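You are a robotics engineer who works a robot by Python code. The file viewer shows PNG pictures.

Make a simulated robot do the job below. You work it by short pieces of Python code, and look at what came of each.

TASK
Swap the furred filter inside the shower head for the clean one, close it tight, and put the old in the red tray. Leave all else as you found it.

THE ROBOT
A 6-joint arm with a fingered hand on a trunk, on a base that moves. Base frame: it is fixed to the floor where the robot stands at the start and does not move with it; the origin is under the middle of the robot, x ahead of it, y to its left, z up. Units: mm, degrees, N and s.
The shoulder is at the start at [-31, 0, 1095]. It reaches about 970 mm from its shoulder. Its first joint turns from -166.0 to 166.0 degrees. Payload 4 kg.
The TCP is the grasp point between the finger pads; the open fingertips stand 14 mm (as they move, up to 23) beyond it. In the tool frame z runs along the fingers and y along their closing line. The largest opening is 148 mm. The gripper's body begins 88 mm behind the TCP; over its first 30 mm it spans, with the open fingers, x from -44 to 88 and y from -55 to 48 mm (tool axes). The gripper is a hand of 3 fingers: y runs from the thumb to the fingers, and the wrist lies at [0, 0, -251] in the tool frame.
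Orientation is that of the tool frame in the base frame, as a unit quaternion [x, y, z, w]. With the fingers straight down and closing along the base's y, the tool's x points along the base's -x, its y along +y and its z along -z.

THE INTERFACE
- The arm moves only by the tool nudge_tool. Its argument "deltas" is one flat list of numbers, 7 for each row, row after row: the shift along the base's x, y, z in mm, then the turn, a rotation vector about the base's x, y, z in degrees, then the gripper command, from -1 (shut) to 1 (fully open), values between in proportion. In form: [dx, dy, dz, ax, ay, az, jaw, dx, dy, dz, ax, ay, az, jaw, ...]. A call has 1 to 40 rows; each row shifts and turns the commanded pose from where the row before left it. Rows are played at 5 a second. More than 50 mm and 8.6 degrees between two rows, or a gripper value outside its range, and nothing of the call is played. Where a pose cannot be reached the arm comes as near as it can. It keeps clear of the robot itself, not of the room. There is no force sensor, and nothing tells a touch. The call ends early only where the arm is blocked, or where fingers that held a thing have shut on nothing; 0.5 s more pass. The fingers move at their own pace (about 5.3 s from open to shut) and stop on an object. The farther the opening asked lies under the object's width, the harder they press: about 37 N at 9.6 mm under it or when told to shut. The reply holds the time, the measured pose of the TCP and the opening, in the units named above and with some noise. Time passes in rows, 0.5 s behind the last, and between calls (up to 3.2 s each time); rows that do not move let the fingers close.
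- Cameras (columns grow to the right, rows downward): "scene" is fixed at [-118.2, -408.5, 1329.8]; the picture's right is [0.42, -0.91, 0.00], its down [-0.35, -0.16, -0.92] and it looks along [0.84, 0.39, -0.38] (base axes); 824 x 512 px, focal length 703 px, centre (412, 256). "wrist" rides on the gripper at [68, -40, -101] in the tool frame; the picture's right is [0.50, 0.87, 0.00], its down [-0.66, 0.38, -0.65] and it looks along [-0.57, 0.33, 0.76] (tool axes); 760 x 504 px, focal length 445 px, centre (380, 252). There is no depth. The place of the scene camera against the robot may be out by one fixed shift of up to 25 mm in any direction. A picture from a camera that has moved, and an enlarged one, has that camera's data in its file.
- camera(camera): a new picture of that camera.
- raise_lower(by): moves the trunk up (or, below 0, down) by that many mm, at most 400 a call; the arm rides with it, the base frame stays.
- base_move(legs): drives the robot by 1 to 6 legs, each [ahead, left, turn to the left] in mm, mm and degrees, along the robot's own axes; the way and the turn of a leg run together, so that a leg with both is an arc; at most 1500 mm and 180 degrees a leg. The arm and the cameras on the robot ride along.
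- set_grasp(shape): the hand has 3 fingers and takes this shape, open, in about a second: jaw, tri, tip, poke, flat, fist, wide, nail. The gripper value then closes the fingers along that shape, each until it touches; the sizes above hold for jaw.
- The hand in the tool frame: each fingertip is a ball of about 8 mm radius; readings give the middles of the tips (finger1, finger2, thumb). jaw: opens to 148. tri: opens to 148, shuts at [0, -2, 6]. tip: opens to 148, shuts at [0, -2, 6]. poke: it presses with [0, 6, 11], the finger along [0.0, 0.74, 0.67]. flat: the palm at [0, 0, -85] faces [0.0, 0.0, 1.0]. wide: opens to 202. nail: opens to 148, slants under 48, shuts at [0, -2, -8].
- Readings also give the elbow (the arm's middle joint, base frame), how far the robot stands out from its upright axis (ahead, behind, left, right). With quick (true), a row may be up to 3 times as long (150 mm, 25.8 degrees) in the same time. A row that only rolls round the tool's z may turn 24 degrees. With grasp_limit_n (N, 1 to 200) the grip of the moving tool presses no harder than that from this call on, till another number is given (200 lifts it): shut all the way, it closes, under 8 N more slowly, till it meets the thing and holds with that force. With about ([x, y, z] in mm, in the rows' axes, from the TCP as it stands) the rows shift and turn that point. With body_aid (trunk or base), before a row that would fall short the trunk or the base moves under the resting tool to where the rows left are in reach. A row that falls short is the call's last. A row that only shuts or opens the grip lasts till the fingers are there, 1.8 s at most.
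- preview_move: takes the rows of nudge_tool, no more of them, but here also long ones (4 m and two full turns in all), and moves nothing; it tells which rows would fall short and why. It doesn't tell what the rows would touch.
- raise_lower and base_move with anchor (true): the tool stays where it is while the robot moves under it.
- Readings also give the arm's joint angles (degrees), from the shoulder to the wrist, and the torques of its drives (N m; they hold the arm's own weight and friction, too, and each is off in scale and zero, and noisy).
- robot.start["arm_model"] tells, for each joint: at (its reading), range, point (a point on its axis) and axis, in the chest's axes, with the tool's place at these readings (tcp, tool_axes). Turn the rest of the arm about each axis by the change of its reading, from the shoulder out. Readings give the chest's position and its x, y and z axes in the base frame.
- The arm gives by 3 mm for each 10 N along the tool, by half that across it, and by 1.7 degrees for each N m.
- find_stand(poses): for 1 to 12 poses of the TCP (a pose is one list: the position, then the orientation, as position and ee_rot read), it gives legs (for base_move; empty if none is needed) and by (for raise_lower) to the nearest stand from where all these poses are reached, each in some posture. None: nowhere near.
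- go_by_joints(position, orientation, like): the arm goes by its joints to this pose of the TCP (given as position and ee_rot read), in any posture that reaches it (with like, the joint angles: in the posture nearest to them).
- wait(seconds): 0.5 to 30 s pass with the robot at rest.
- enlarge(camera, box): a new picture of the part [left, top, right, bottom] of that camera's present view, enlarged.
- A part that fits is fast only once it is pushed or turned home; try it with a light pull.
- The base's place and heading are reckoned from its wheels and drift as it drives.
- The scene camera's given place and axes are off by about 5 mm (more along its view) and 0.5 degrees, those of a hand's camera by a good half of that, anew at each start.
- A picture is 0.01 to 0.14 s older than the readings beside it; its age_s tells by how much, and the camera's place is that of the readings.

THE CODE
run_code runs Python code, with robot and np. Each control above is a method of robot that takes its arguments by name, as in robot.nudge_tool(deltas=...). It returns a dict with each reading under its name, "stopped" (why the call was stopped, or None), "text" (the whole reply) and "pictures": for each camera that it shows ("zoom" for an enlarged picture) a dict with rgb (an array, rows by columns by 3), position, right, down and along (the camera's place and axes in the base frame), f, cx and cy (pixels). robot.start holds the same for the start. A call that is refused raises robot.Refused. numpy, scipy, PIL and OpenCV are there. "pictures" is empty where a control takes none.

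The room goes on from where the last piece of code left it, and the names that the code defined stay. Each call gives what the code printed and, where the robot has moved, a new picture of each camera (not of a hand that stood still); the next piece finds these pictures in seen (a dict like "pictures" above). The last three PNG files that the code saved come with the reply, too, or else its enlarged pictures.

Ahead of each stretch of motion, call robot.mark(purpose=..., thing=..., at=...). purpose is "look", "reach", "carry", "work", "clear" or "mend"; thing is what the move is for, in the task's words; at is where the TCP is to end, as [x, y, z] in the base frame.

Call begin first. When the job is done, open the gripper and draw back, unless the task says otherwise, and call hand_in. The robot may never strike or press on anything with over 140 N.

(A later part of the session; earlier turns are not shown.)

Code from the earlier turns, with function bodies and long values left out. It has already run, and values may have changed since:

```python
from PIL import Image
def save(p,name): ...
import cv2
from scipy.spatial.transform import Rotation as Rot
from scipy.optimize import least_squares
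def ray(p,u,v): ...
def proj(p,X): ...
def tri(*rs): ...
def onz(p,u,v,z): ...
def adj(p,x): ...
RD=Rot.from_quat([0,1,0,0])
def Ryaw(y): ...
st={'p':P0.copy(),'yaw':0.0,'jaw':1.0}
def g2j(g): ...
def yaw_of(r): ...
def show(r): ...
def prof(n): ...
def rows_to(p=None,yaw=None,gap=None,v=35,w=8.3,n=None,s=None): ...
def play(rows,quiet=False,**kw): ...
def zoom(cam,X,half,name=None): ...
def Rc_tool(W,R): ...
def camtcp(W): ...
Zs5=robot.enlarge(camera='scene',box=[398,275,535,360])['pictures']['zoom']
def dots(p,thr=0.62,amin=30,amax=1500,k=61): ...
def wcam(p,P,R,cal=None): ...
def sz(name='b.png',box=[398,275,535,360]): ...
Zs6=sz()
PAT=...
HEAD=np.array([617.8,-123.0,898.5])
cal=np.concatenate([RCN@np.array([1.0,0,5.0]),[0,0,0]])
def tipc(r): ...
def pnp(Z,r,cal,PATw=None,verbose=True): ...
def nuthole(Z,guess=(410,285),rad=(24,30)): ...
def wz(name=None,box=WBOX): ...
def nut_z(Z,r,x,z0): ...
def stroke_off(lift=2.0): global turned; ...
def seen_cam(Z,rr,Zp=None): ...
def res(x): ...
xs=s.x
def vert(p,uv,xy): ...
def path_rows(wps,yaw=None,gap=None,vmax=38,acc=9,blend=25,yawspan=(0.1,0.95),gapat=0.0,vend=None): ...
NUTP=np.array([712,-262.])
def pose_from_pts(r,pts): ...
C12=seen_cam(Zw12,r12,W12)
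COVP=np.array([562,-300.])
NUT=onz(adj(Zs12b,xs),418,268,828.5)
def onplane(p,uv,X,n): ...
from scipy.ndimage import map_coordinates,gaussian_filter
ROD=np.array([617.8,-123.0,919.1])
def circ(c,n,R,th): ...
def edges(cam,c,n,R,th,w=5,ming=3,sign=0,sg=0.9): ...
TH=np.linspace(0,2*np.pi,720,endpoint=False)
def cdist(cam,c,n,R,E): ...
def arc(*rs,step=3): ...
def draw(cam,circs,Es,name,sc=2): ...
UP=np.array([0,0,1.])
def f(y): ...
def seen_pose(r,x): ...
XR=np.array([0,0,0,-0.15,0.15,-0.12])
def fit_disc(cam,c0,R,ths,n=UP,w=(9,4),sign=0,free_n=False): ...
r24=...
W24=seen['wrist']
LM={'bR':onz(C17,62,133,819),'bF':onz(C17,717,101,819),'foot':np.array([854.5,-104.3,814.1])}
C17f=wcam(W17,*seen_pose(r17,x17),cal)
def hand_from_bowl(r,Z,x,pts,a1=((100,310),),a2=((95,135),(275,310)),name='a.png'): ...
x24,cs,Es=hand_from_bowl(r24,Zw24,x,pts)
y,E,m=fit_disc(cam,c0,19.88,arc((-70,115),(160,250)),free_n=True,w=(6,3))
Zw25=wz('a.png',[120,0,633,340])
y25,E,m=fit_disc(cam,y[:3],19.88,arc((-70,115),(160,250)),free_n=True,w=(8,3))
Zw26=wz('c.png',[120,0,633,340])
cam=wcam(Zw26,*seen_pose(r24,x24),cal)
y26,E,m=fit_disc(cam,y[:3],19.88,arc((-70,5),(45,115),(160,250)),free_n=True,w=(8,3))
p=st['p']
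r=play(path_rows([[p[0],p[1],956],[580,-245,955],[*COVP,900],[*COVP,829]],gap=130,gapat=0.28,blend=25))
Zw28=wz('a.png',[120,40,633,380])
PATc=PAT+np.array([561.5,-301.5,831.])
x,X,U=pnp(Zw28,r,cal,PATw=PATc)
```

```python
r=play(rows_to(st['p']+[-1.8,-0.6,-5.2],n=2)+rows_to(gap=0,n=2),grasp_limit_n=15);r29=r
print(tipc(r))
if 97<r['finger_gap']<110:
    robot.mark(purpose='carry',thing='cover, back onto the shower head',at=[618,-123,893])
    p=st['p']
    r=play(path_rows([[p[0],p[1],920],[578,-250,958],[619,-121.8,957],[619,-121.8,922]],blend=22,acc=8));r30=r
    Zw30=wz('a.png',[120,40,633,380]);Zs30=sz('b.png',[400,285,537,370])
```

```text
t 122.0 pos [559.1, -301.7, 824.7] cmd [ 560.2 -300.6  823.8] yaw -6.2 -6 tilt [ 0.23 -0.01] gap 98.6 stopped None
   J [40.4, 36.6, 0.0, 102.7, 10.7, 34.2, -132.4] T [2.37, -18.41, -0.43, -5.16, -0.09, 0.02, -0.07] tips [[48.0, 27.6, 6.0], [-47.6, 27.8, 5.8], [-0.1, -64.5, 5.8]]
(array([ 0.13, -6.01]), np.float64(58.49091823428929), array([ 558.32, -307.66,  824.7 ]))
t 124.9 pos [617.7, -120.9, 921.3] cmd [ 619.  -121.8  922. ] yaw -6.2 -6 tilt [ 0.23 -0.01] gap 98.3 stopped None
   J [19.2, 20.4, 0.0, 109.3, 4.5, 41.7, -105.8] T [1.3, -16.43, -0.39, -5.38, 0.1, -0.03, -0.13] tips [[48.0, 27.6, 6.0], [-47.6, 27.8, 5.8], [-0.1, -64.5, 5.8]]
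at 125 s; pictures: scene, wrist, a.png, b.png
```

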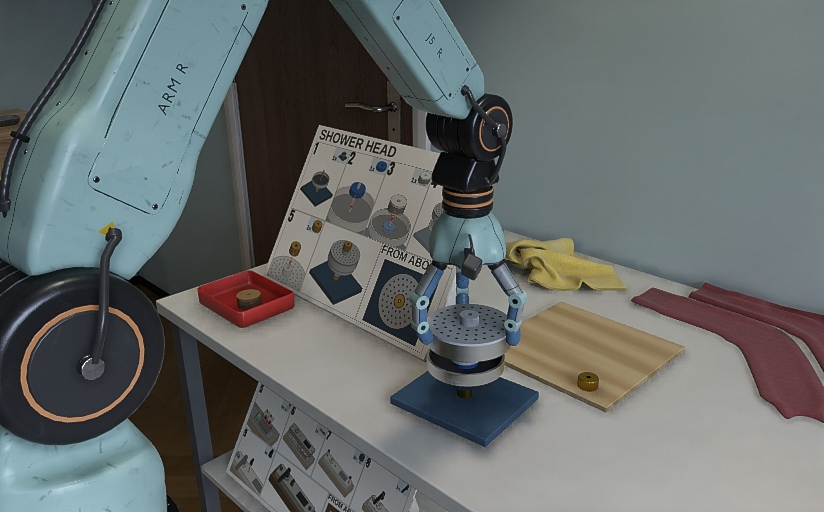

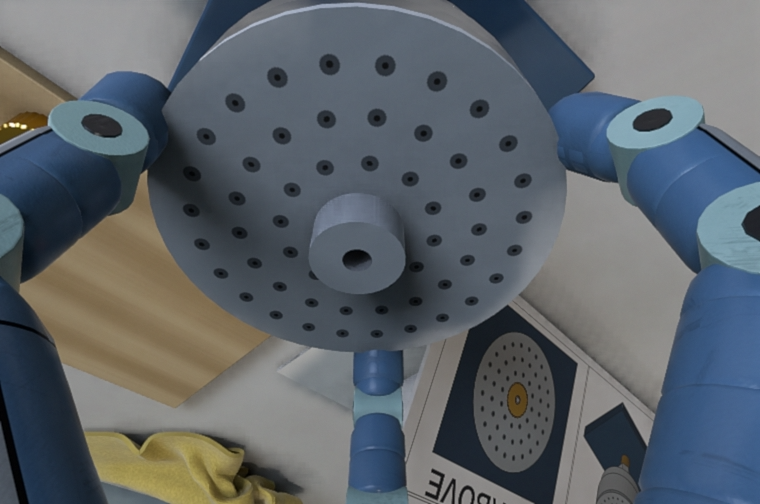

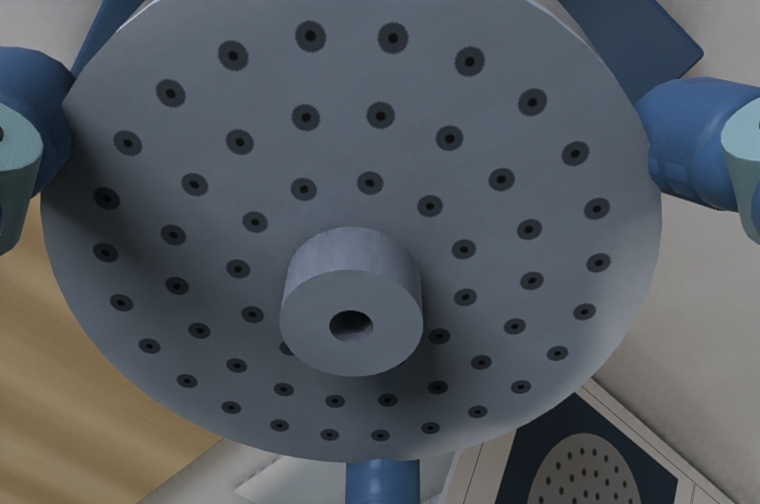

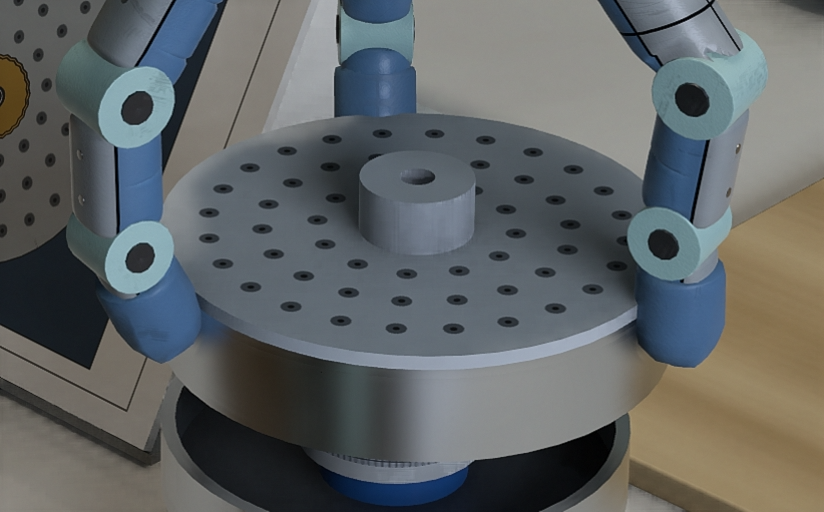

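```python
W30=seen['wrist']
C24f=wcam(W24,*seen_pose(r24,x24),cal)
LM['cardnut']=tri(ray(C24f,513,375),ray(C17f,522.5,415),ray(adj(Zs6,xs),8,157))[0]
pts=[(Zw30,703.5,54,LM['bF']),(W30,277,370,LM['foot']),(W30,176,407,LM['brdFL']),(W30,517.5,400,LM['cardnut'])]
x=pose_from_pts(r30,pts)
def cover_fit(r,Zw,Zs,x,c0,pts):
    sc=adj(Zs,xs);dw=dots(Zw,0.72);dsn=dots(Zs,0.75,amin=60)
    y=np.r_[x,c0,0,0,0]
    pat=lambda y:PAT@Rot.from_rotvec(np.radians(y[9:12])).as_matrix().T+y[6:9]
    for thr in (18,4):
        cam=wcam(Zw,*seen_pose(r,y),cal)
        Dw=np.linalg.norm(dw[:,None]-proj(cam,pat(y))[None],axis=2);Ds=np.linalg.norm(dsn[:,None]-proj(sc,pat(y))[None],axis=2)
        ow=Dw.min(1)<thr;os_=Ds.min(1)<min(thr,12)
        def f(y):
            P,R=seen_pose(r,y);X=pat(y)
            return np.concatenate([(proj(wcam(Zw,P,R,cal),X[Dw.argmin(1)[ow]])-dw[ow]).ravel()/0.5,(proj(sc,X[Ds.argmin(1)[os_]])-dsn[os_]).ravel()/1.0]+[(proj(wcam(Zq,P,R,cal),X_)-[u,v])*445/Zq['f']/0.6 for Zq,u,v,X_ in pts]+[(y[3:6]-XR[3:])/0.25,(y[:3]-[0,0,1.2])/1.0])
        s=least_squares(f,y,loss='soft_l1');y=s.x
    print(ow.sum(),os_.sum(),round(s.cost,1),'hand',seen_pose(r,y)[0],y[:6],'cover',y[6:9],'tilt',y[9:])
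    return y
P,R=seen_pose(r30,x);c0=onz(wcam(Zw30,P,R,cal),351,326,P[2]+4.5+11.5)-[0,0,11.5];print(c0)
y30=cover_fit(r30,Zw30,Zs30,x,c0,pts)
```

```text
seen TCP [ 617.34 -121.3   920.61] [-0.36 -0.4  -0.69  0.06  0.07 -0.16] 5.5
[ 616.58 -126.71  925.11]
50 46 14.8 hand [ 617.67 -121.78  921.72] [-0.03 -0.88  0.42 -0.11  0.25 -0.03] cover [ 617.25 -127.    925.94] tilt [-0.07 -0.   -0.97]
at 125 s; pictures: none, as the robot has not moved
```

```python
def cover_scene(Zs,c0,rot):
    sc=adj(Zs,xs);dsn=dots(Zs,0.75,amin=60);y=np.r_[c0,rot]
    pat=lambda y:PAT@Rot.from_rotvec(np.radians(y[3:6])).as_matrix().T+y[:3]
    for thr in(13,3):
        D=np.linalg.norm(dsn[:,None]-proj(sc,pat(y))[None],axis=2);ok=D.min(1)<thr
        s=least_squares(lambda y:np.r_[(proj(sc,pat(y)[D.argmin(1)[ok]])-dsn[ok]).ravel(),(y[:3]-c0)/0.5],y,loss='soft_l1');y=s.x
    print('scene cover',y,ok.sum(),round(s.cost,1));return y
r=play(rows_to(st['p']+[0.5,4.2,-1.5],n=3));r31=r
Zs31=sz('c.png',[400,285,537,370]);y31=cover_scene(Zs31,y30[6:9]+[0.5,4.1,-1.5],y30[9:])
e=HEAD[:2]-y31[:2];print(e)
if np.linalg.norm(e)<1.3:
    r=play(rows_to(st['p']+[*(0.8*e),-1.5],n=1)+rows_to(st['p']+[0,0,-6.5],n=3));r32=r
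    Zs32=sz('b.png',[400,285,537,370]);y32=cover_scene(Zs32,y31[:3]+[*(0.8*e),-8],y31[3:])
    Zw32=wz('a.png',[120,40,633,380])
```

```text
t 125.8 pos [618.8, -118.7, 918.0] cmd [ 619.5 -117.6  920.5] yaw -6.2 -6 tilt [ 0.23 -0.01] gap 98.3 stopped None
   J [18.8, 20.5, 0.0, 109.4, 4.4, 41.4, -105.4] T [1.04, -15.71, -0.43, -5.97, -0.05, -0.02, -0.1] tips [[48.0, 27.6, 6.0], [-47.6, 27.8, 5.8], [-0.1, -64.5, 5.8]]
scene cover [ 618.13 -123.88  924.53   -0.1    -0.08   -0.92] 46 2.8
[-0.33  0.88]
t 126.9 pos [618.8, -117.9, 910.7] cmd [ 619.24 -116.9   912.5 ] yaw -6.2 -6 tilt [ 0.23 -0.01] gap 98.3 stopped None
   J [18.7, 21.3, 0.0, 109.7, 4.5, 40.4, -105.4] T [1.03, -16.14, -0.42, -5.25, 0.0, -0.04, -0.1] tips [[47.1, 27.6, 5.2], [-47.6, 27.8, 5.8], [-0.1, -64.5, 5.8]]
scene cover [ 618.05 -123.04  917.04   -0.07   -0.04   -1.04] 45 1.9
at 127 s; pictures: scene, wrist, c.png, b.png, a.png
```

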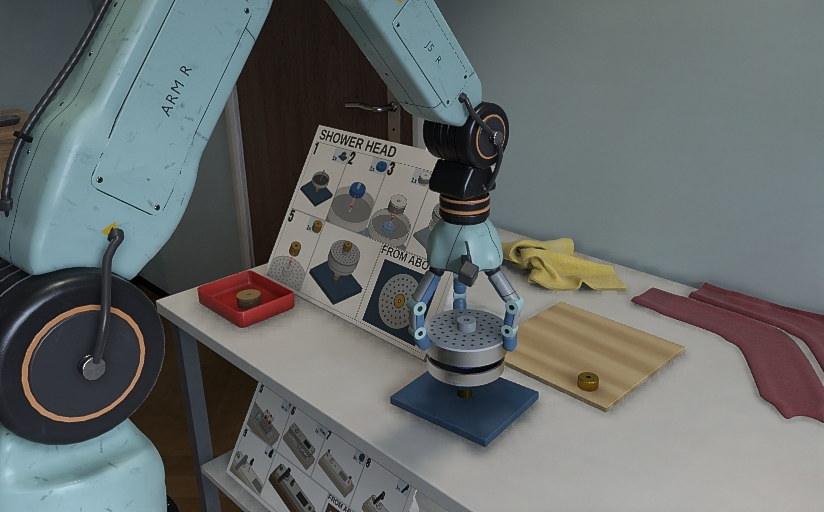

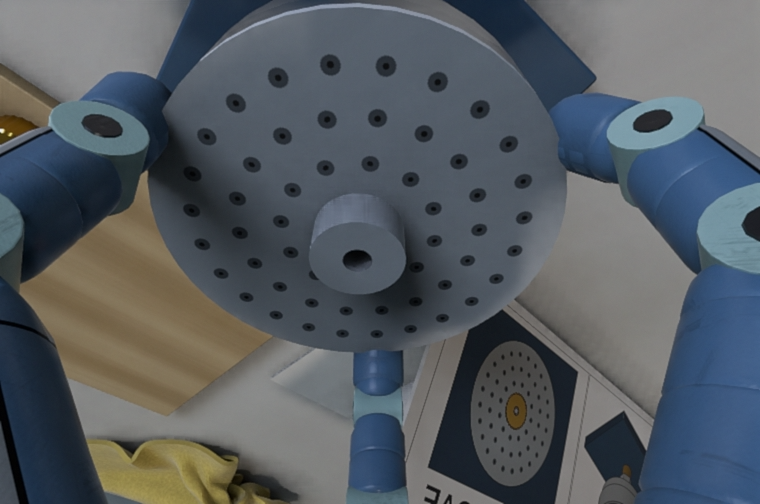

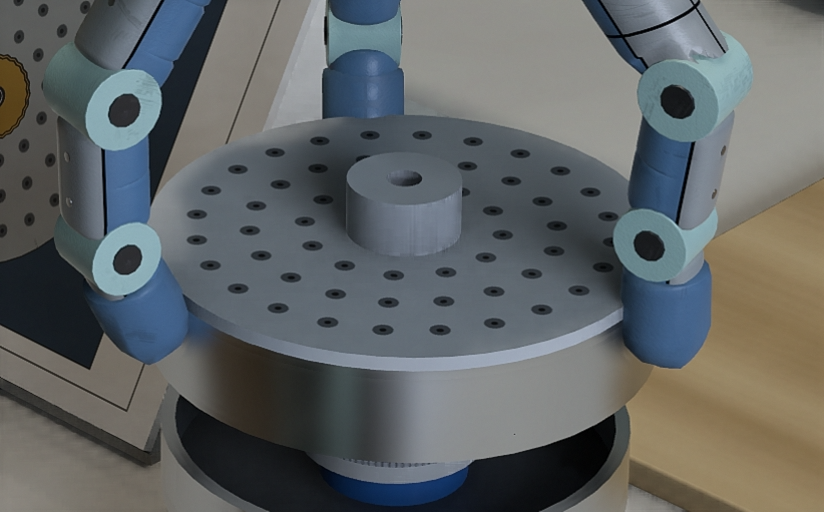

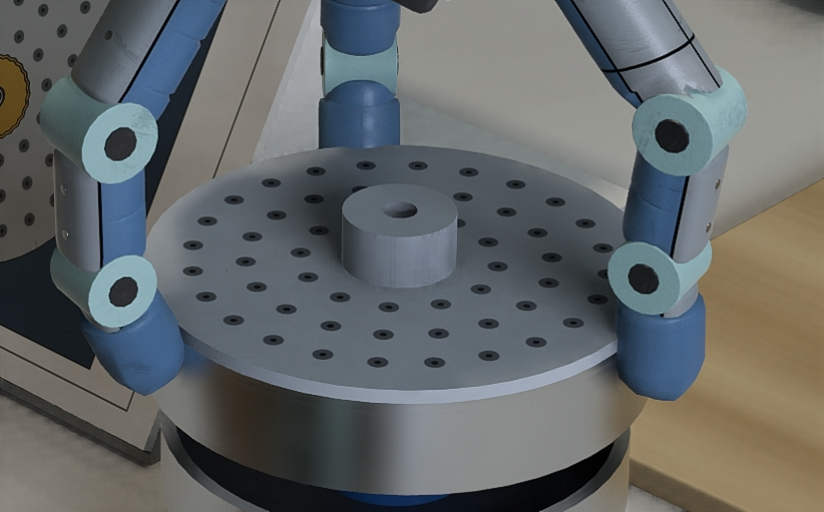

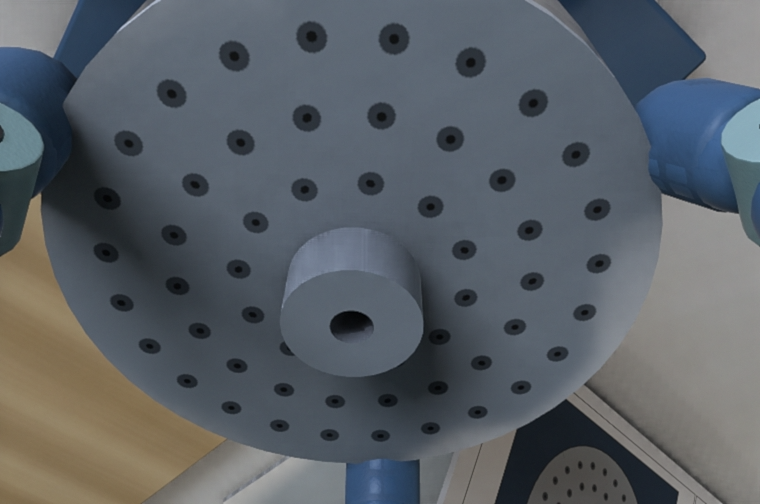

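```python
r=play(rows_to(st['p']+[-0.2,0,-18.3],v=4)+rows_to(st['p']+[0,0,-1.2],n=1));r33=r
Zs33=sz('c.png',[415,305,552,390]);y33=cover_scene(Zs33,HEAD.copy(),y32[3:])
if abs(y33[2]-898.5)<0.5:
    robot.mark(purpose='clear',thing='cover',at=[618,-121,950])
    r=play(rows_to(gap=134,n=2));r34=r
    Zs34=sz('b.png',[415,305,552,390]);y34=cover_scene(Zs34,HEAD.copy(),y32[3:])
Zw34=wz('a.png',[120,40,633,380])
```

```text
t 128.9 pos [618.5, -117.5, 893.2] cmd [ 619.04 -116.9   893.  ] yaw -6.2 -6 tilt [ 0.23 -0.01] gap 98.3 stopped None
   J [18.5, 23.4, 0.0, 110.1, 4.7, 37.9, -105.6] T [1.37, -16.7, -0.62, -5.3, -0.03, 0.02, -0.09] tips [[47.1, 27.6, 5.2], [-47.6, 27.8, 5.8], [-0.1, -64.5, 5.8]]
scene cover [ 618.37 -123.34  898.75   -0.06   -0.02   -1.02] 46 2.1
t 130.5 pos [619.7, -118.7, 892.3] cmd [ 619.04 -116.9   893.  ] yaw -6.2 -6 tilt [ 0.23 -0.01] gap 134.8 stopped None
   J [18.5, 23.5, 0.0, 110.1, 4.8, 37.8, -105.6] T [1.1, -16.29, -0.75, -5.07, -0.03, 0.05, -0.12] tips [[65.5, 38.4, 5.9], [-64.1, 36.9, 5.8], [0.1, -75.0, 5.8]]
scene cover [ 618.31 -123.4   898.61   -0.02   -0.01   -1.01] 48 2.0
at 131 s; pictures: scene, wrist, c.png, b.png, a.png
```

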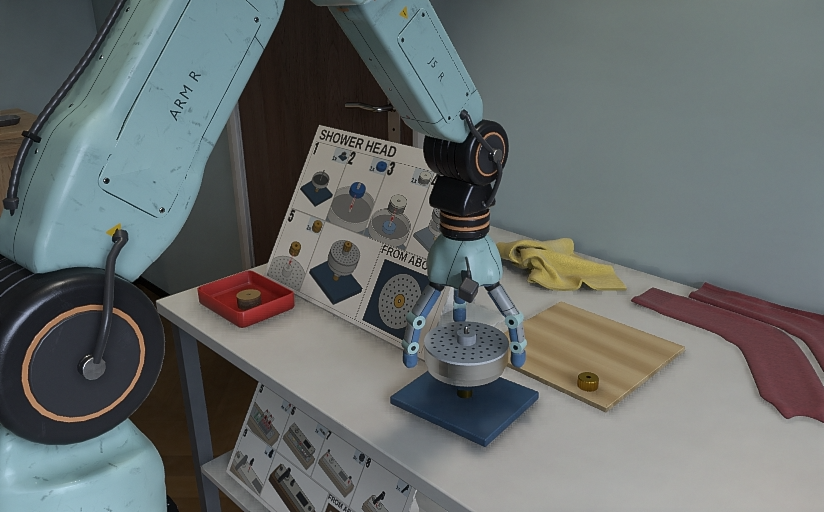

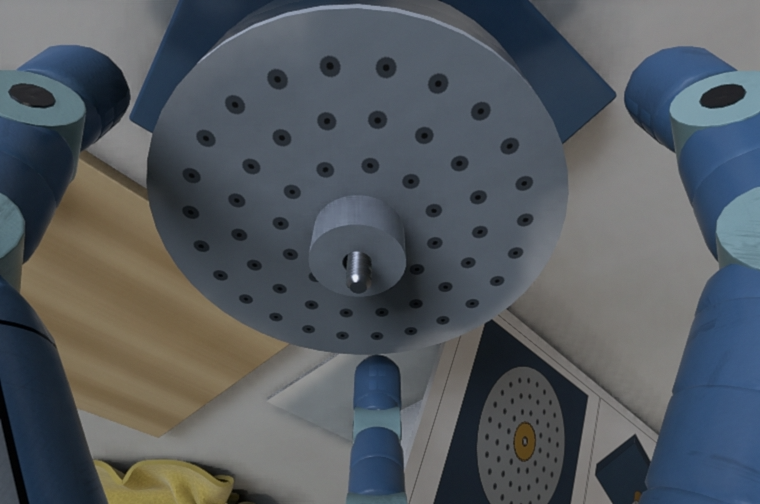

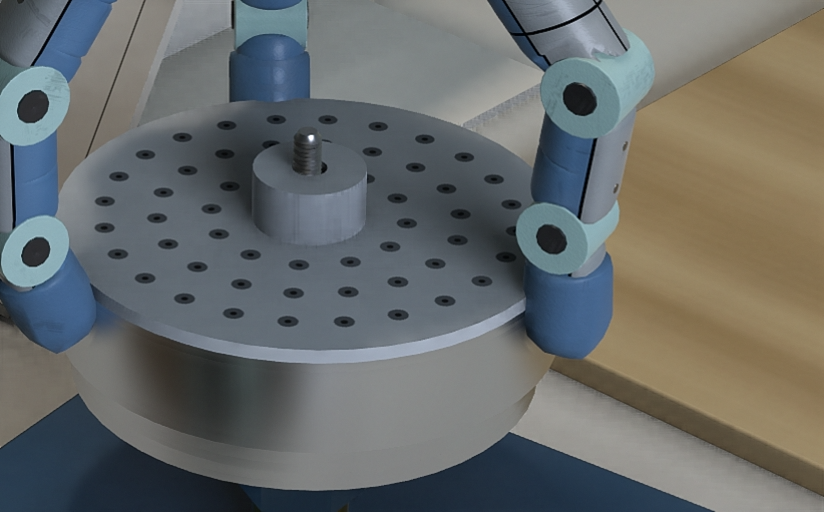

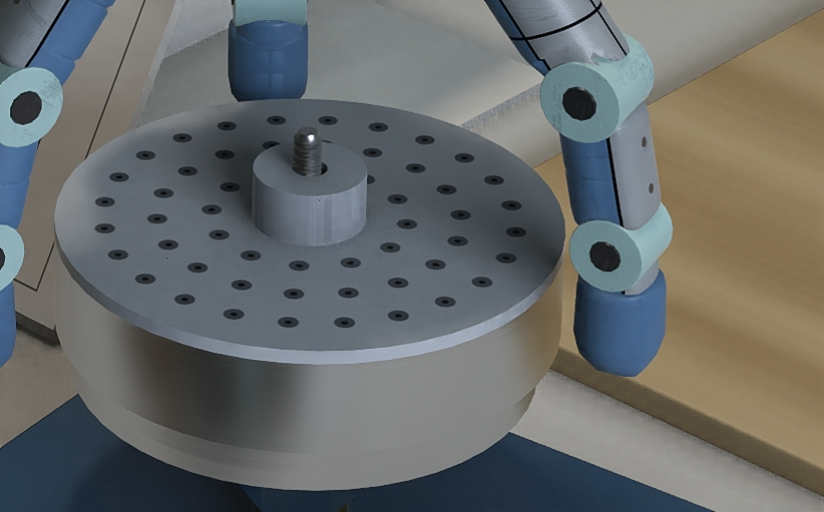

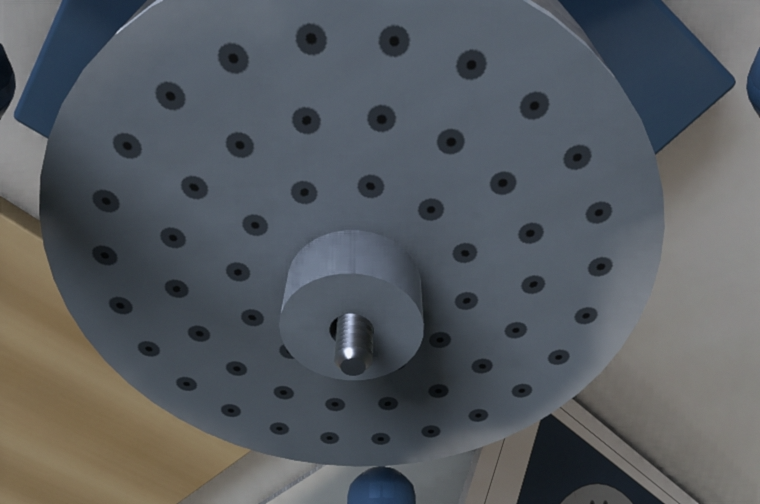

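```python
PATw=PAT@Rot.from_euler('z',y34[5],degrees=True).as_matrix().T+[*y34[:2],898.55]
x,X,U=pnp(Zw34,r34,cal,PATw=PATw);print('rod tip by the wrist',onz(wcam(Zw34,*seen_pose(r34,x),cal),353,366,919.3))
print('before',onz(C12,375.5,285,919.3))
robot.mark(purpose='reach',thing='brass nut',at=[710,-263,827])
p=st['p']
r=play(path_rows([[p[0],p[1],954],[690,-228,952],[712,-261.5,900],[712,-261.5,840]],gap=50,gapat=0.3,yaw=40,yawspan=(0.25,0.9),blend=22));r35=r
Zw35=wz('a.png');Zs35=zoom('scene',[*NUTP,830],42,'b.png');Zs35b=sz('c.png',[415,305,552,390])
```

```text
n 50 rms 0.21 seen TCP [ 618.71 -118.3   893.47] seen-read [-0.99  0.4   1.17 -0.16  0.18  0.01]
rod tip by the wrist [ 617.2 -123.2  919.3]
before [ 617.77 -123.02  919.3 ]
t 133.6 pos [710.2, -261.8, 840.0] cmd [ 712.  -261.5  840. ] yaw 39.9 40 tilt [-0.25  0.03] gap 49.9 stopped None
   J [28.6, 46.3, 0.0, 75.6, 5.5, 50.6, -161.3] T [2.05, -22.38, -0.54, -5.72, -0.02, -0.04, -0.06] tips [[28.5, 16.3, 5.5], [-26.9, 16.4, 4.5], [-0.3, -33.4, 5.8]]
at 134 s; pictures: scene, wrist, a.png, b.png, c.png
```

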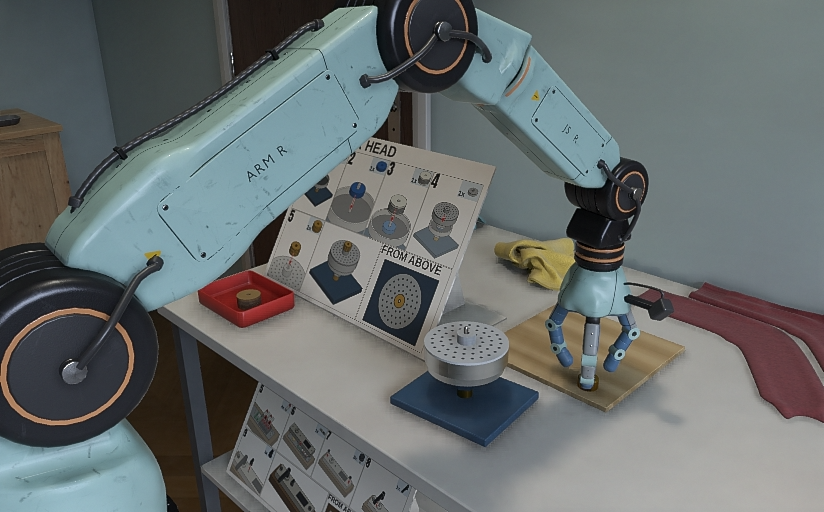

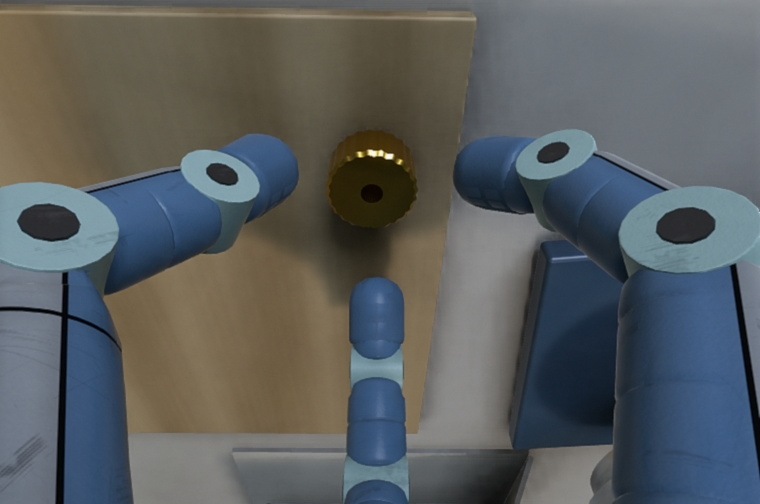

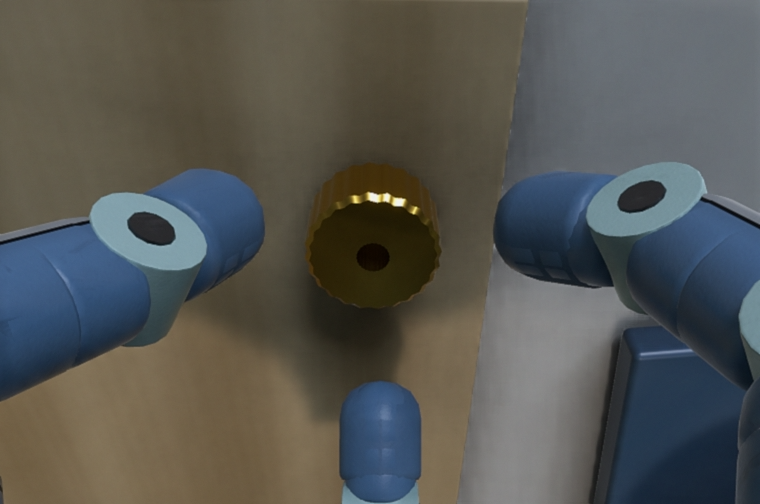

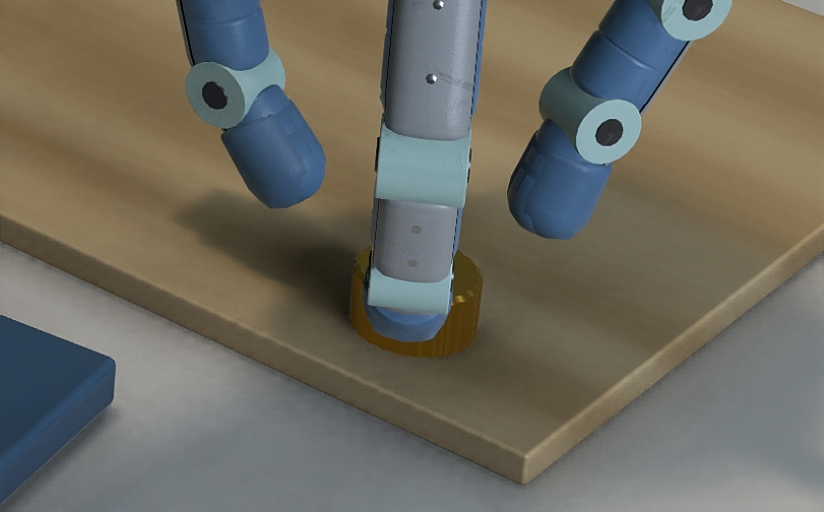

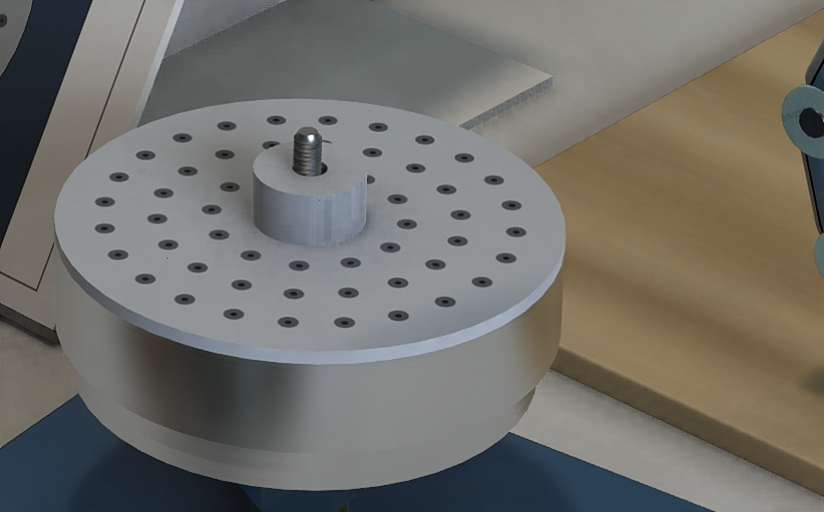

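```python
W35=seen['wrist'];RODp=np.array([617.3,-123.15,919.3])
P,R=seen_pose(r35,XR);cam=wcam(Zw35,P,R,cal)
for dz in(-15,-14,-13,-12,-11): print(dz,onz(cam,373,257,P[2]+dz)-P,np.linalg.norm(onz(cam,305,248,P[2]+dz-1)-onz(cam,441.5,248,P[2]+dz-1)))
x=pose_from_pts(r35,[(Zw35,373,257,NUT),(W35,475,17,[668.4,-295.3,814]),(W35,418,433,[746.3,-93.3,814]),(W35,232,450,LM['foot'])]);print(NUT-seen_pose(r35,x)[0])
Z=wz('a.png',[280,115,470,241])
```

```text
-15 [  0.65  -2.2  -15.  ] 27.530881004770478
-14 [  0.41  -2.81 -14.  ] 27.28844195976925
-13 [  0.17  -3.42 -13.  ] 27.04600291476824
-12 [ -0.07  -4.02 -12.  ] 26.803563869766997
-11 [ -0.31  -4.63 -11.  ] 26.561124824765987
seen TCP [ 708.27 -259.96  841.74] [-1.93  1.84  1.74  0.19 -0.34  0.63] 98.4
[  1.    -3.81 -13.24]
at 134 s; pictures: a.png
```

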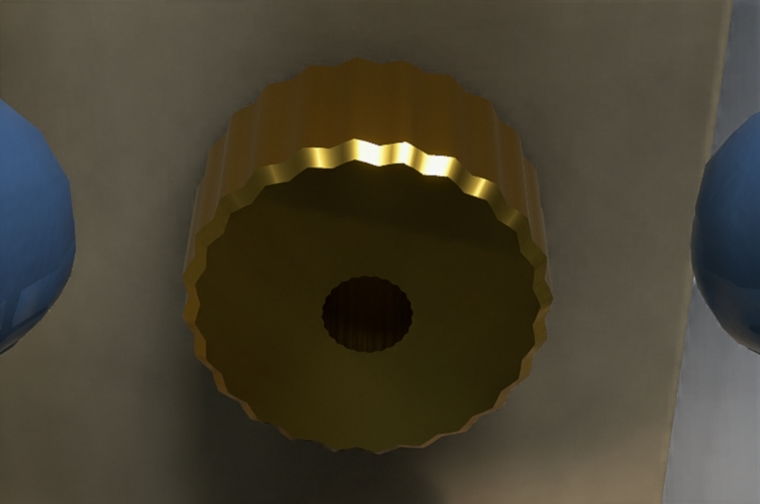

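```python
NBOX=[280,150,470,276]
r=play(rows_to(st['p']+[0.4,-3.4,-12.8],v=6)+rows_to(gap=0,n=2),grasp_limit_n=10);r36=r
Zw36=wz('c.png',NBOX);print(tipc(r))
if 18<r['finger_gap']<29:
    robot.mark(purpose='carry',thing='brass nut, onto the rod',at=[618,-123,930])
    p=st['p']
    r=play(path_rows([[p[0],p[1],905],[680,-215,950],[618.8,-121.8,948],[618.8,-121.8,937]],yaw=55,yawspan=(0.4,0.9),blend=25,acc=8));r37=r
    Zw37=wz();Zw37n=wz('a.png',NBOX);Zs37=sz()
    x37,X,U=pnp(Zw37,r,cal,PATw=PATw)
```

```text
t 136.3 pos [710.8, -265.9, 826.7] cmd [ 712.4 -264.9  827.2] yaw 39.8 40 tilt [-0.15  0.07] gap 23.4 stopped None
   J [28.8, 47.9, 0.0, 75.0, 5.7, 49.6, -161.6] T [1.88, -21.8, -0.58, -5.89, 0.08, -0.04, -0.16] tips [[17.1, 10.2, 5.9], [-19.3, 10.6, 5.7], [0.3, -17.0, 6.0]]
(array([-1.18,  2.71]), np.float64(19.761011648265818), array([ 709.98, -263.06,  826.71]))
t 139.2 pos [615.4, -123.6, 937.4] cmd [ 618.8 -121.8  937. ] yaw 54.8 55 tilt [ 0.31 -0.1 ] gap 23.6 stopped None
   J [19.5, 18.6, 0.0, 109.0, 4.4, 43.7, -166.9] T [1.02, -15.14, -0.54, -6.18, 0.05, 0.04, -0.07] tips [[16.5, 9.4, 5.8], [-18.3, 10.0, 4.3], [-0.3, -16.7, 5.3]]
n 28 rms 0.26 seen TCP [ 615.98 -122.97  938.12] seen-read [ 0.58  0.63  0.72 -0.34 -0.02 -0.11]
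at 139 s; pictures: scene, wrist, c.png, a.png, b.png
```

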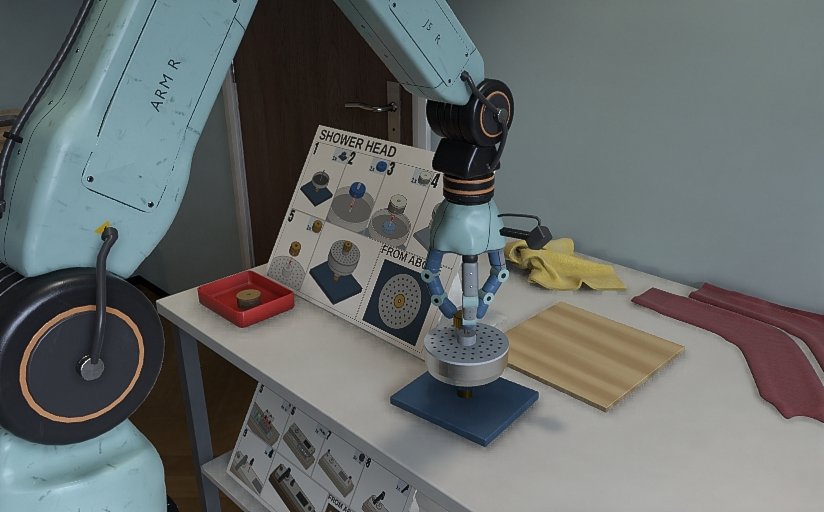

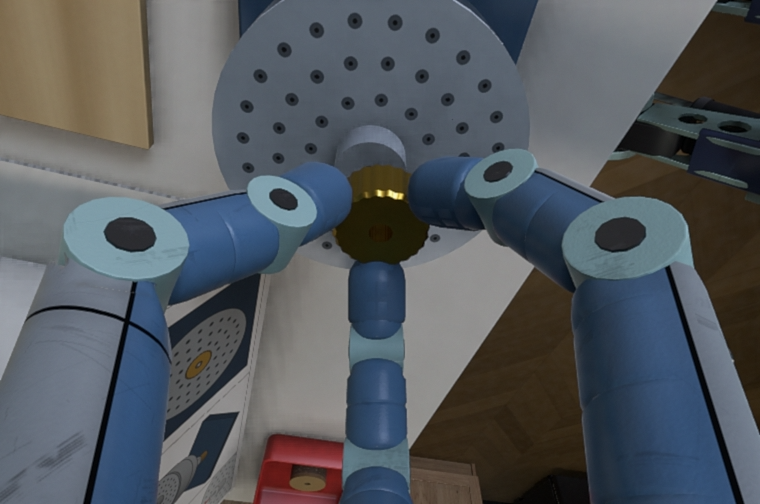

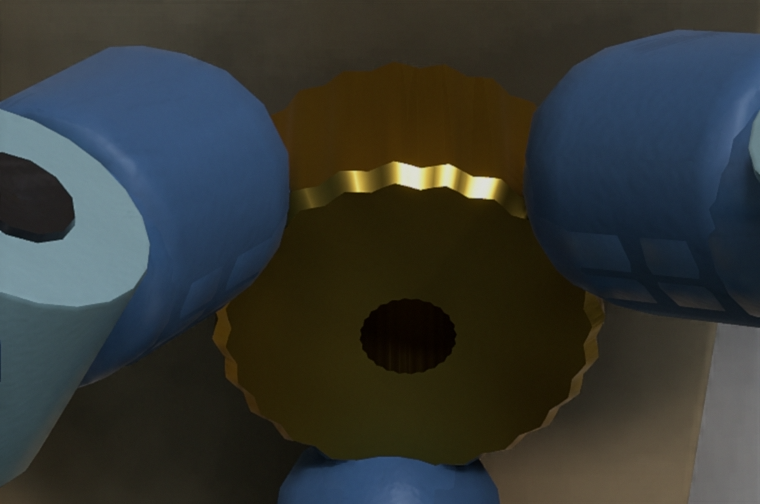

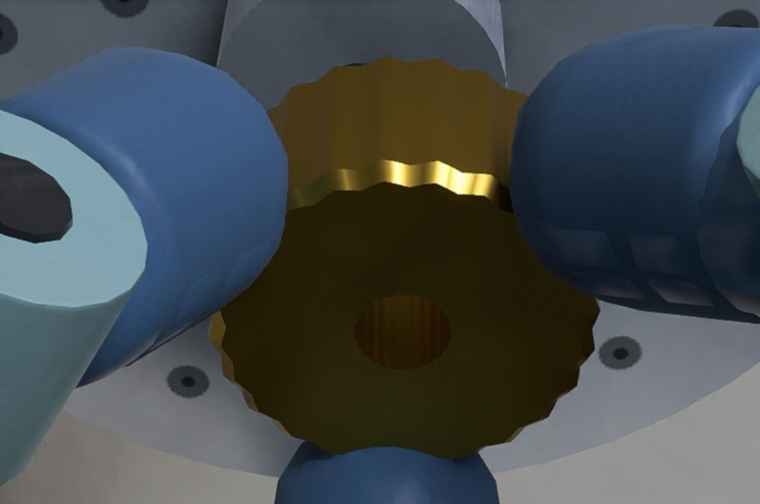

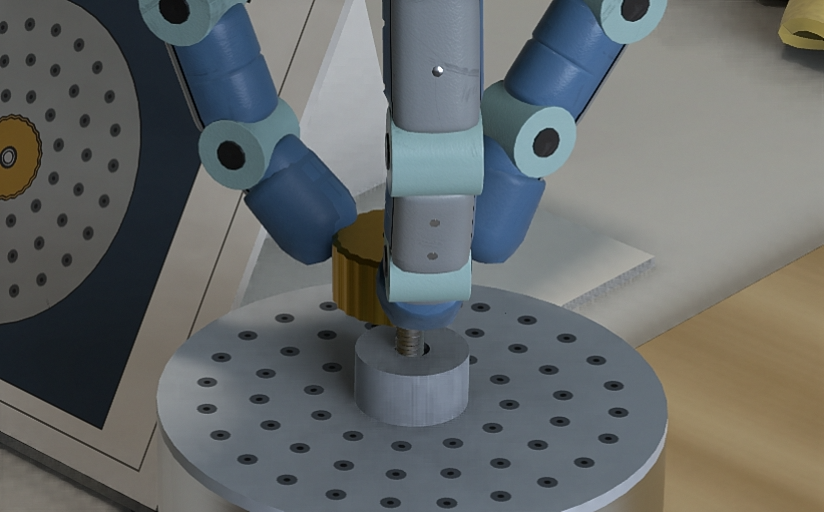

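```python
P,R=seen_pose(r37,x37);cam=wcam(Zw37n,P,R,cal);sc=adj(Zs37,xs)
print('ref left edge',proj(adj(Zs5,xs),circ([617.8,-123,917],UP,13.45,TH))[:,0].min())
for dz in(-2,-1,-0.5,0,0.5,1):
    c=onz(cam,403,332,P[2]+dz)
    print(dz,c,RODp-c,np.linalg.norm(onz(cam,208,326,P[2]+dz-0.8)-onz(cam,600,310,P[2]+dz-0.8)),proj(sc,circ(c+(ROD-RODp)-[0,0,7],UP,13.45,TH))[:,0].min())
a=np.hstack([cv2.resize(np.ascontiguousarray(Z_['rgb'][190:400,310:500]),None,fx=4,fy=4,interpolation=cv2.INTER_CUBIC) for Z_ in(Zs5,Zs37)]);Image.fromarray(np.clip(a*1.5,0,255).astype(np.uint8)).save('a.png')
```

```text
ref left edge 345.42675173548616
-2 [ 615.07 -119.86  936.12] [  2.23  -3.29 -16.82] 27.944182657998244 327.426812588609
-1 [ 614.99 -120.64  937.12] [  2.31  -2.51 -17.82] 27.666263947462227 330.86132431891843
-0.5 [ 614.95 -121.03  937.62] [  2.35  -2.12 -18.32] 27.52730459219439 332.58078315227976
0 [ 614.91 -121.42  938.12] [  2.39  -1.73 -18.82] 27.38834523692644 334.3017131442403
0.5 [ 614.87 -121.81  938.62] [  2.43  -1.34 -19.32] 27.249385881658373 336.02411618368023
1 [ 614.84 -122.2   939.12] [  2.46  -0.95 -19.82] 27.110426526390537 337.7479941627132
at 139 s; pictures: a.png
```

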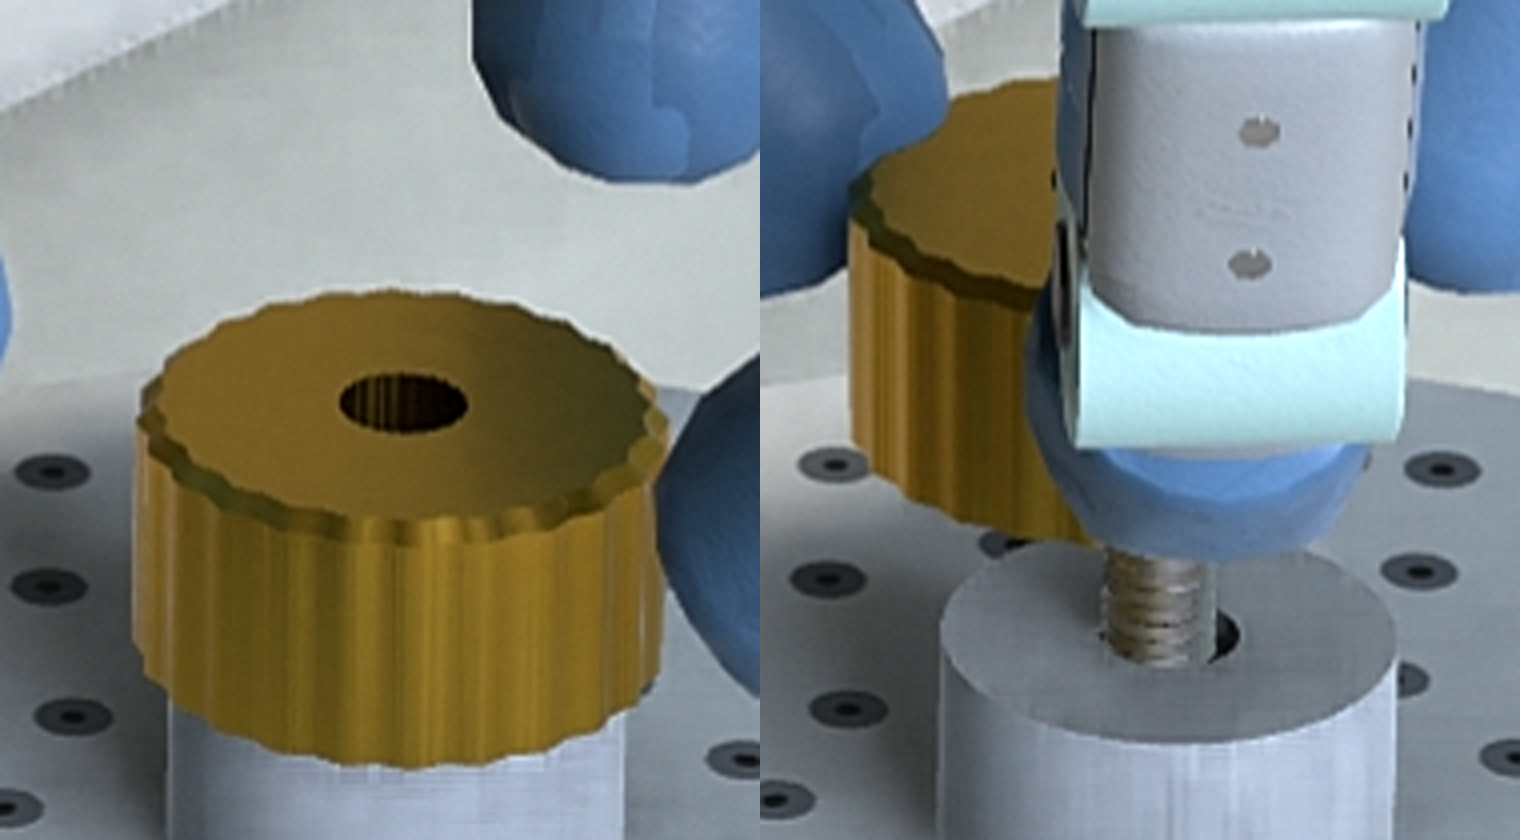

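```python
nut_t=R.T@(onz(cam,403,332,P[2])-P);print(nut_t)
def hole_uv(Zn,guess=(403,332)):
    # centre of the nut's bore in an NBOX picture
    cam=wcam(Zn,np.zeros(3),RD.as_matrix(),cal);best=None
    g=gaussian_filter(np.asarray(Zn['rgb']).astype(float),(1.5,1.5,0));h=g[...,0]/(g[...,1]+4)
    th=np.linspace(0,2*np.pi,60,endpoint=False);C=np.stack([47.5*np.cos(th),37.5*np.sin(th)],1)
    for du in range(-60,61,2):
        for dv in range(-60,61,2):
            c=np.array(guess)+[du,dv];a=np.round(c+C*0.9).astype(int);b=np.round(c+C*1.1).astype(int)
            sc_=np.mean(np.minimum(np.abs(g[a[:,1],a[:,0]]-g[b[:,1],b[:,0]]).sum(1),14))
            if best is None or sc_>best[0]: best=(sc_,c)
    c0=onz(cam,*best[1],0);E=edges(cam,c0,UP,3.3,arc((0,360),step=6),w=7,ming=0.3,sg=1.5)
    s=least_squares(lambda q:cdist(cam,[q[0],q[1],0],UP,q[2],E),[*c0[:2],3.3],loss='cauchy')
    return proj(cam,[*s.x[:2],0]),round(s.x[2],3)
print(hole_uv(Zw37n),hole_uv(Zw36))
def nut_now(r,name='a.png'):
    Z=wz();Zn=wz(name,NBOX);x,X,U=pnp(Z,r,cal,PATw=PATw);P,R=seen_pose(r,x);uv,rad=hole_uv(Zn)
    c=onz(wcam(Zn,P,R,cal),*uv,P[2]);print('   bore',uv,rad,'nut top',c,'to rod',(RODp-c)[:2]);return c,P
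r=play(rows_to(st['p']+[2.3,-1.9,-3],n=3));r38=r
c,P=nut_now(r,'c.png');e=(RODp-c)[:2]+[-0.1,0.2]
if np.linalg.norm(e)<1.1:
    r=play(rows_to(st['p']+[*(0.8*e),-1],n=1)+rows_to(st['p']+[0,0,-4.5],n=3));r39=r
    c,P=nut_now(r)
Zs39=sz()
```

```text
[-0.64  1.77 -0.02]
(array([402.87, 333.1 ]), np.float64(3.321)) (array([408.13, 336.91]), np.float64(3.322))
t 140.1 pos [619.2, -125.0, 933.4] cmd [ 621.1 -123.7  934. ] yaw 54.8 55 tilt [ 0.31 -0.1 ] gap 23.6 stopped None
   J [19.6, 19.4, 0.0, 108.4, 4.4, 43.6, -166.9] T [1.46, -16.05, -0.52, -5.74, 0.01, -0.08, -0.14] tips [[16.5, 9.4, 5.8], [-18.3, 10.0, 4.3], [-0.3, -16.7, 5.3]]
n 27 rms 0.18 seen TCP [ 619.32 -124.41  934.88] seen-read [ 0.12  0.59  1.48 -0.11  0.03 -0.09]
   bore [402.75 333.02] 3.313 nut top [ 618.27 -122.77  934.88] to rod [-0.97 -0.38]
t 141.4 pos [619.4, -124.6, 928.1] cmd [ 620.24 -123.85  928.5 ] yaw 54.8 55 tilt [ 0.31 -0.1 ] gap 22.5 stopped None
   J [19.5, 19.9, 0.0, 108.7, 4.5, 42.7, -166.9] T [0.75, -16.71, -0.65, -6.48, 0.26, -0.34, -0.11] tips [[17.1, 7.8, 4.9], [-18.3, 10.0, 4.3], [0.2, -16.8, 5.8]]
n 28 rms 0.21 seen TCP [ 618.68 -124.32  928.73] seen-read [-0.72  0.28  0.63 -0.14  0.01 -0.1 ]
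   bore [405.13 322.37] 3.313 nut top [ 617.38 -123.6   928.73] to rod [-0.08  0.45]
at 141 s; pictures: scene, wrist, c.png, a.png, b.png
```

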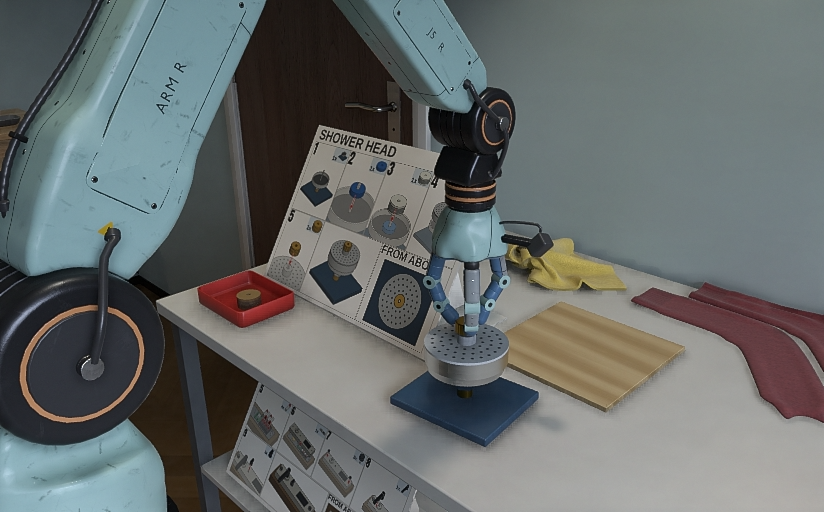

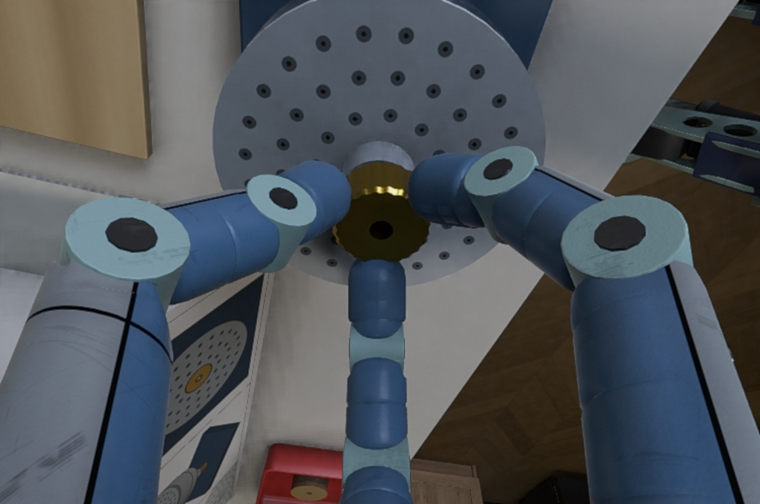

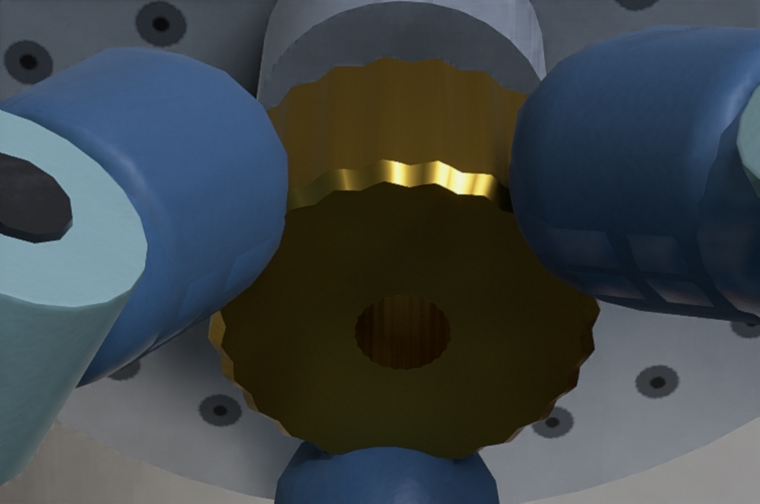

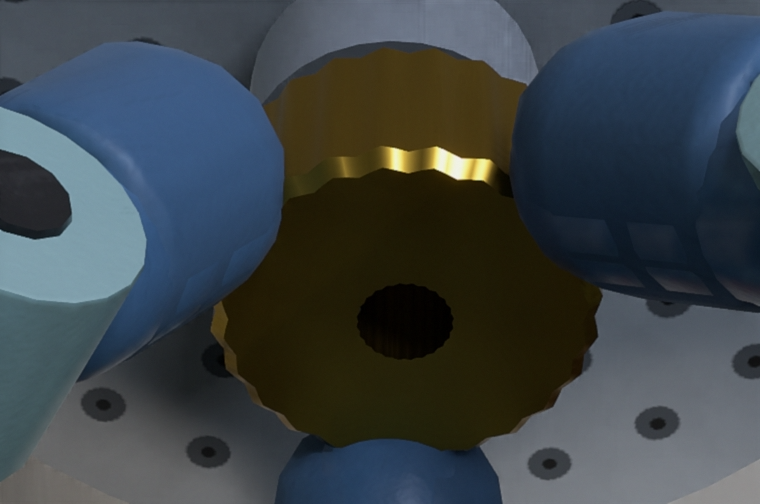

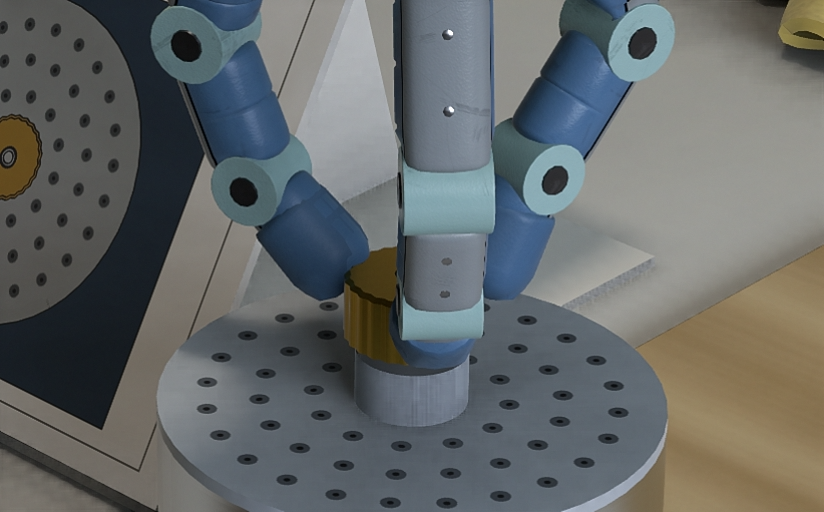

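```python
def nut_height(r,name='a.png'):
    Z=wz();Zn=wz(name,NBOX);x,X,U=pnp(Z,r,cal,PATw=PATw);P,R=seen_pose(r,x);uv,rad=hole_uv(Zn,(385,325))
    c=vert(wcam(Zn,P,R,cal),uv,RODp[:2]);print('   bore',uv,rad,'nut top',c);return c
nut_height(r39)
robot.mark(purpose='work',thing='screw the brass nut tight',at=[618,-123,923])
ab=np.array([-1.7,1.4,0]);w=prof(40);tot=-310
rows=[[0,0,-2.2*(0.55*(k<3)/3+0.45*w[k]),0,0,tot*w[k],-1] for k in range(40)]
st['p']=st['p']+ab-Rot.from_euler('z',tot,degrees=True).apply(ab)+[0,0,-2.2];st['yaw']+=tot
r=play(rows,about=[float(v) for v in ab],grasp_limit_n=16);r40=r
nut_height(r);Zs40=sz();print(nuthole(Zs40,(410,278)))
```

```text
n 27 rms 0.2 seen TCP [ 618.68 -124.32  928.72] seen-read [-0.72  0.28  0.62 -0.13  0.   -0.11]
   bore [405.15 322.37] 3.312 nut top [ 617.43 -123.16  928.15]
t 149.8 pos [621.3, -123.6, 926.7] cmd [ 620.71 -122.04  926.3 ] yaw 105.0 -255 tilt [0.14 0.18] gap 24.0 stopped None
   J [19.4, 20.2, 0.0, 108.5, 4.5, 42.8, 142.9] T [0.69, -17.27, -0.55, -6.04, 0.15, 0.02, -0.1] tips [[17.0, 8.7, 4.7], [-18.3, 10.0, 4.3], [0.6, -17.0, 5.5]]
n 29 rms 0.25 seen TCP [ 619.4  -123.23  927.3 ] seen-read [-1.9   0.37  0.6  -0.19 -0.11 -0.08]
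   bore [404.06 331.62] 3.336 nut top [ 617.41 -123.04  927.14]
(array([417.55, 271.79]), array([   9,    5,   39,   40, 1014], dtype=int32))
at 150 s; pictures: scene, wrist, a.png, b.png
```

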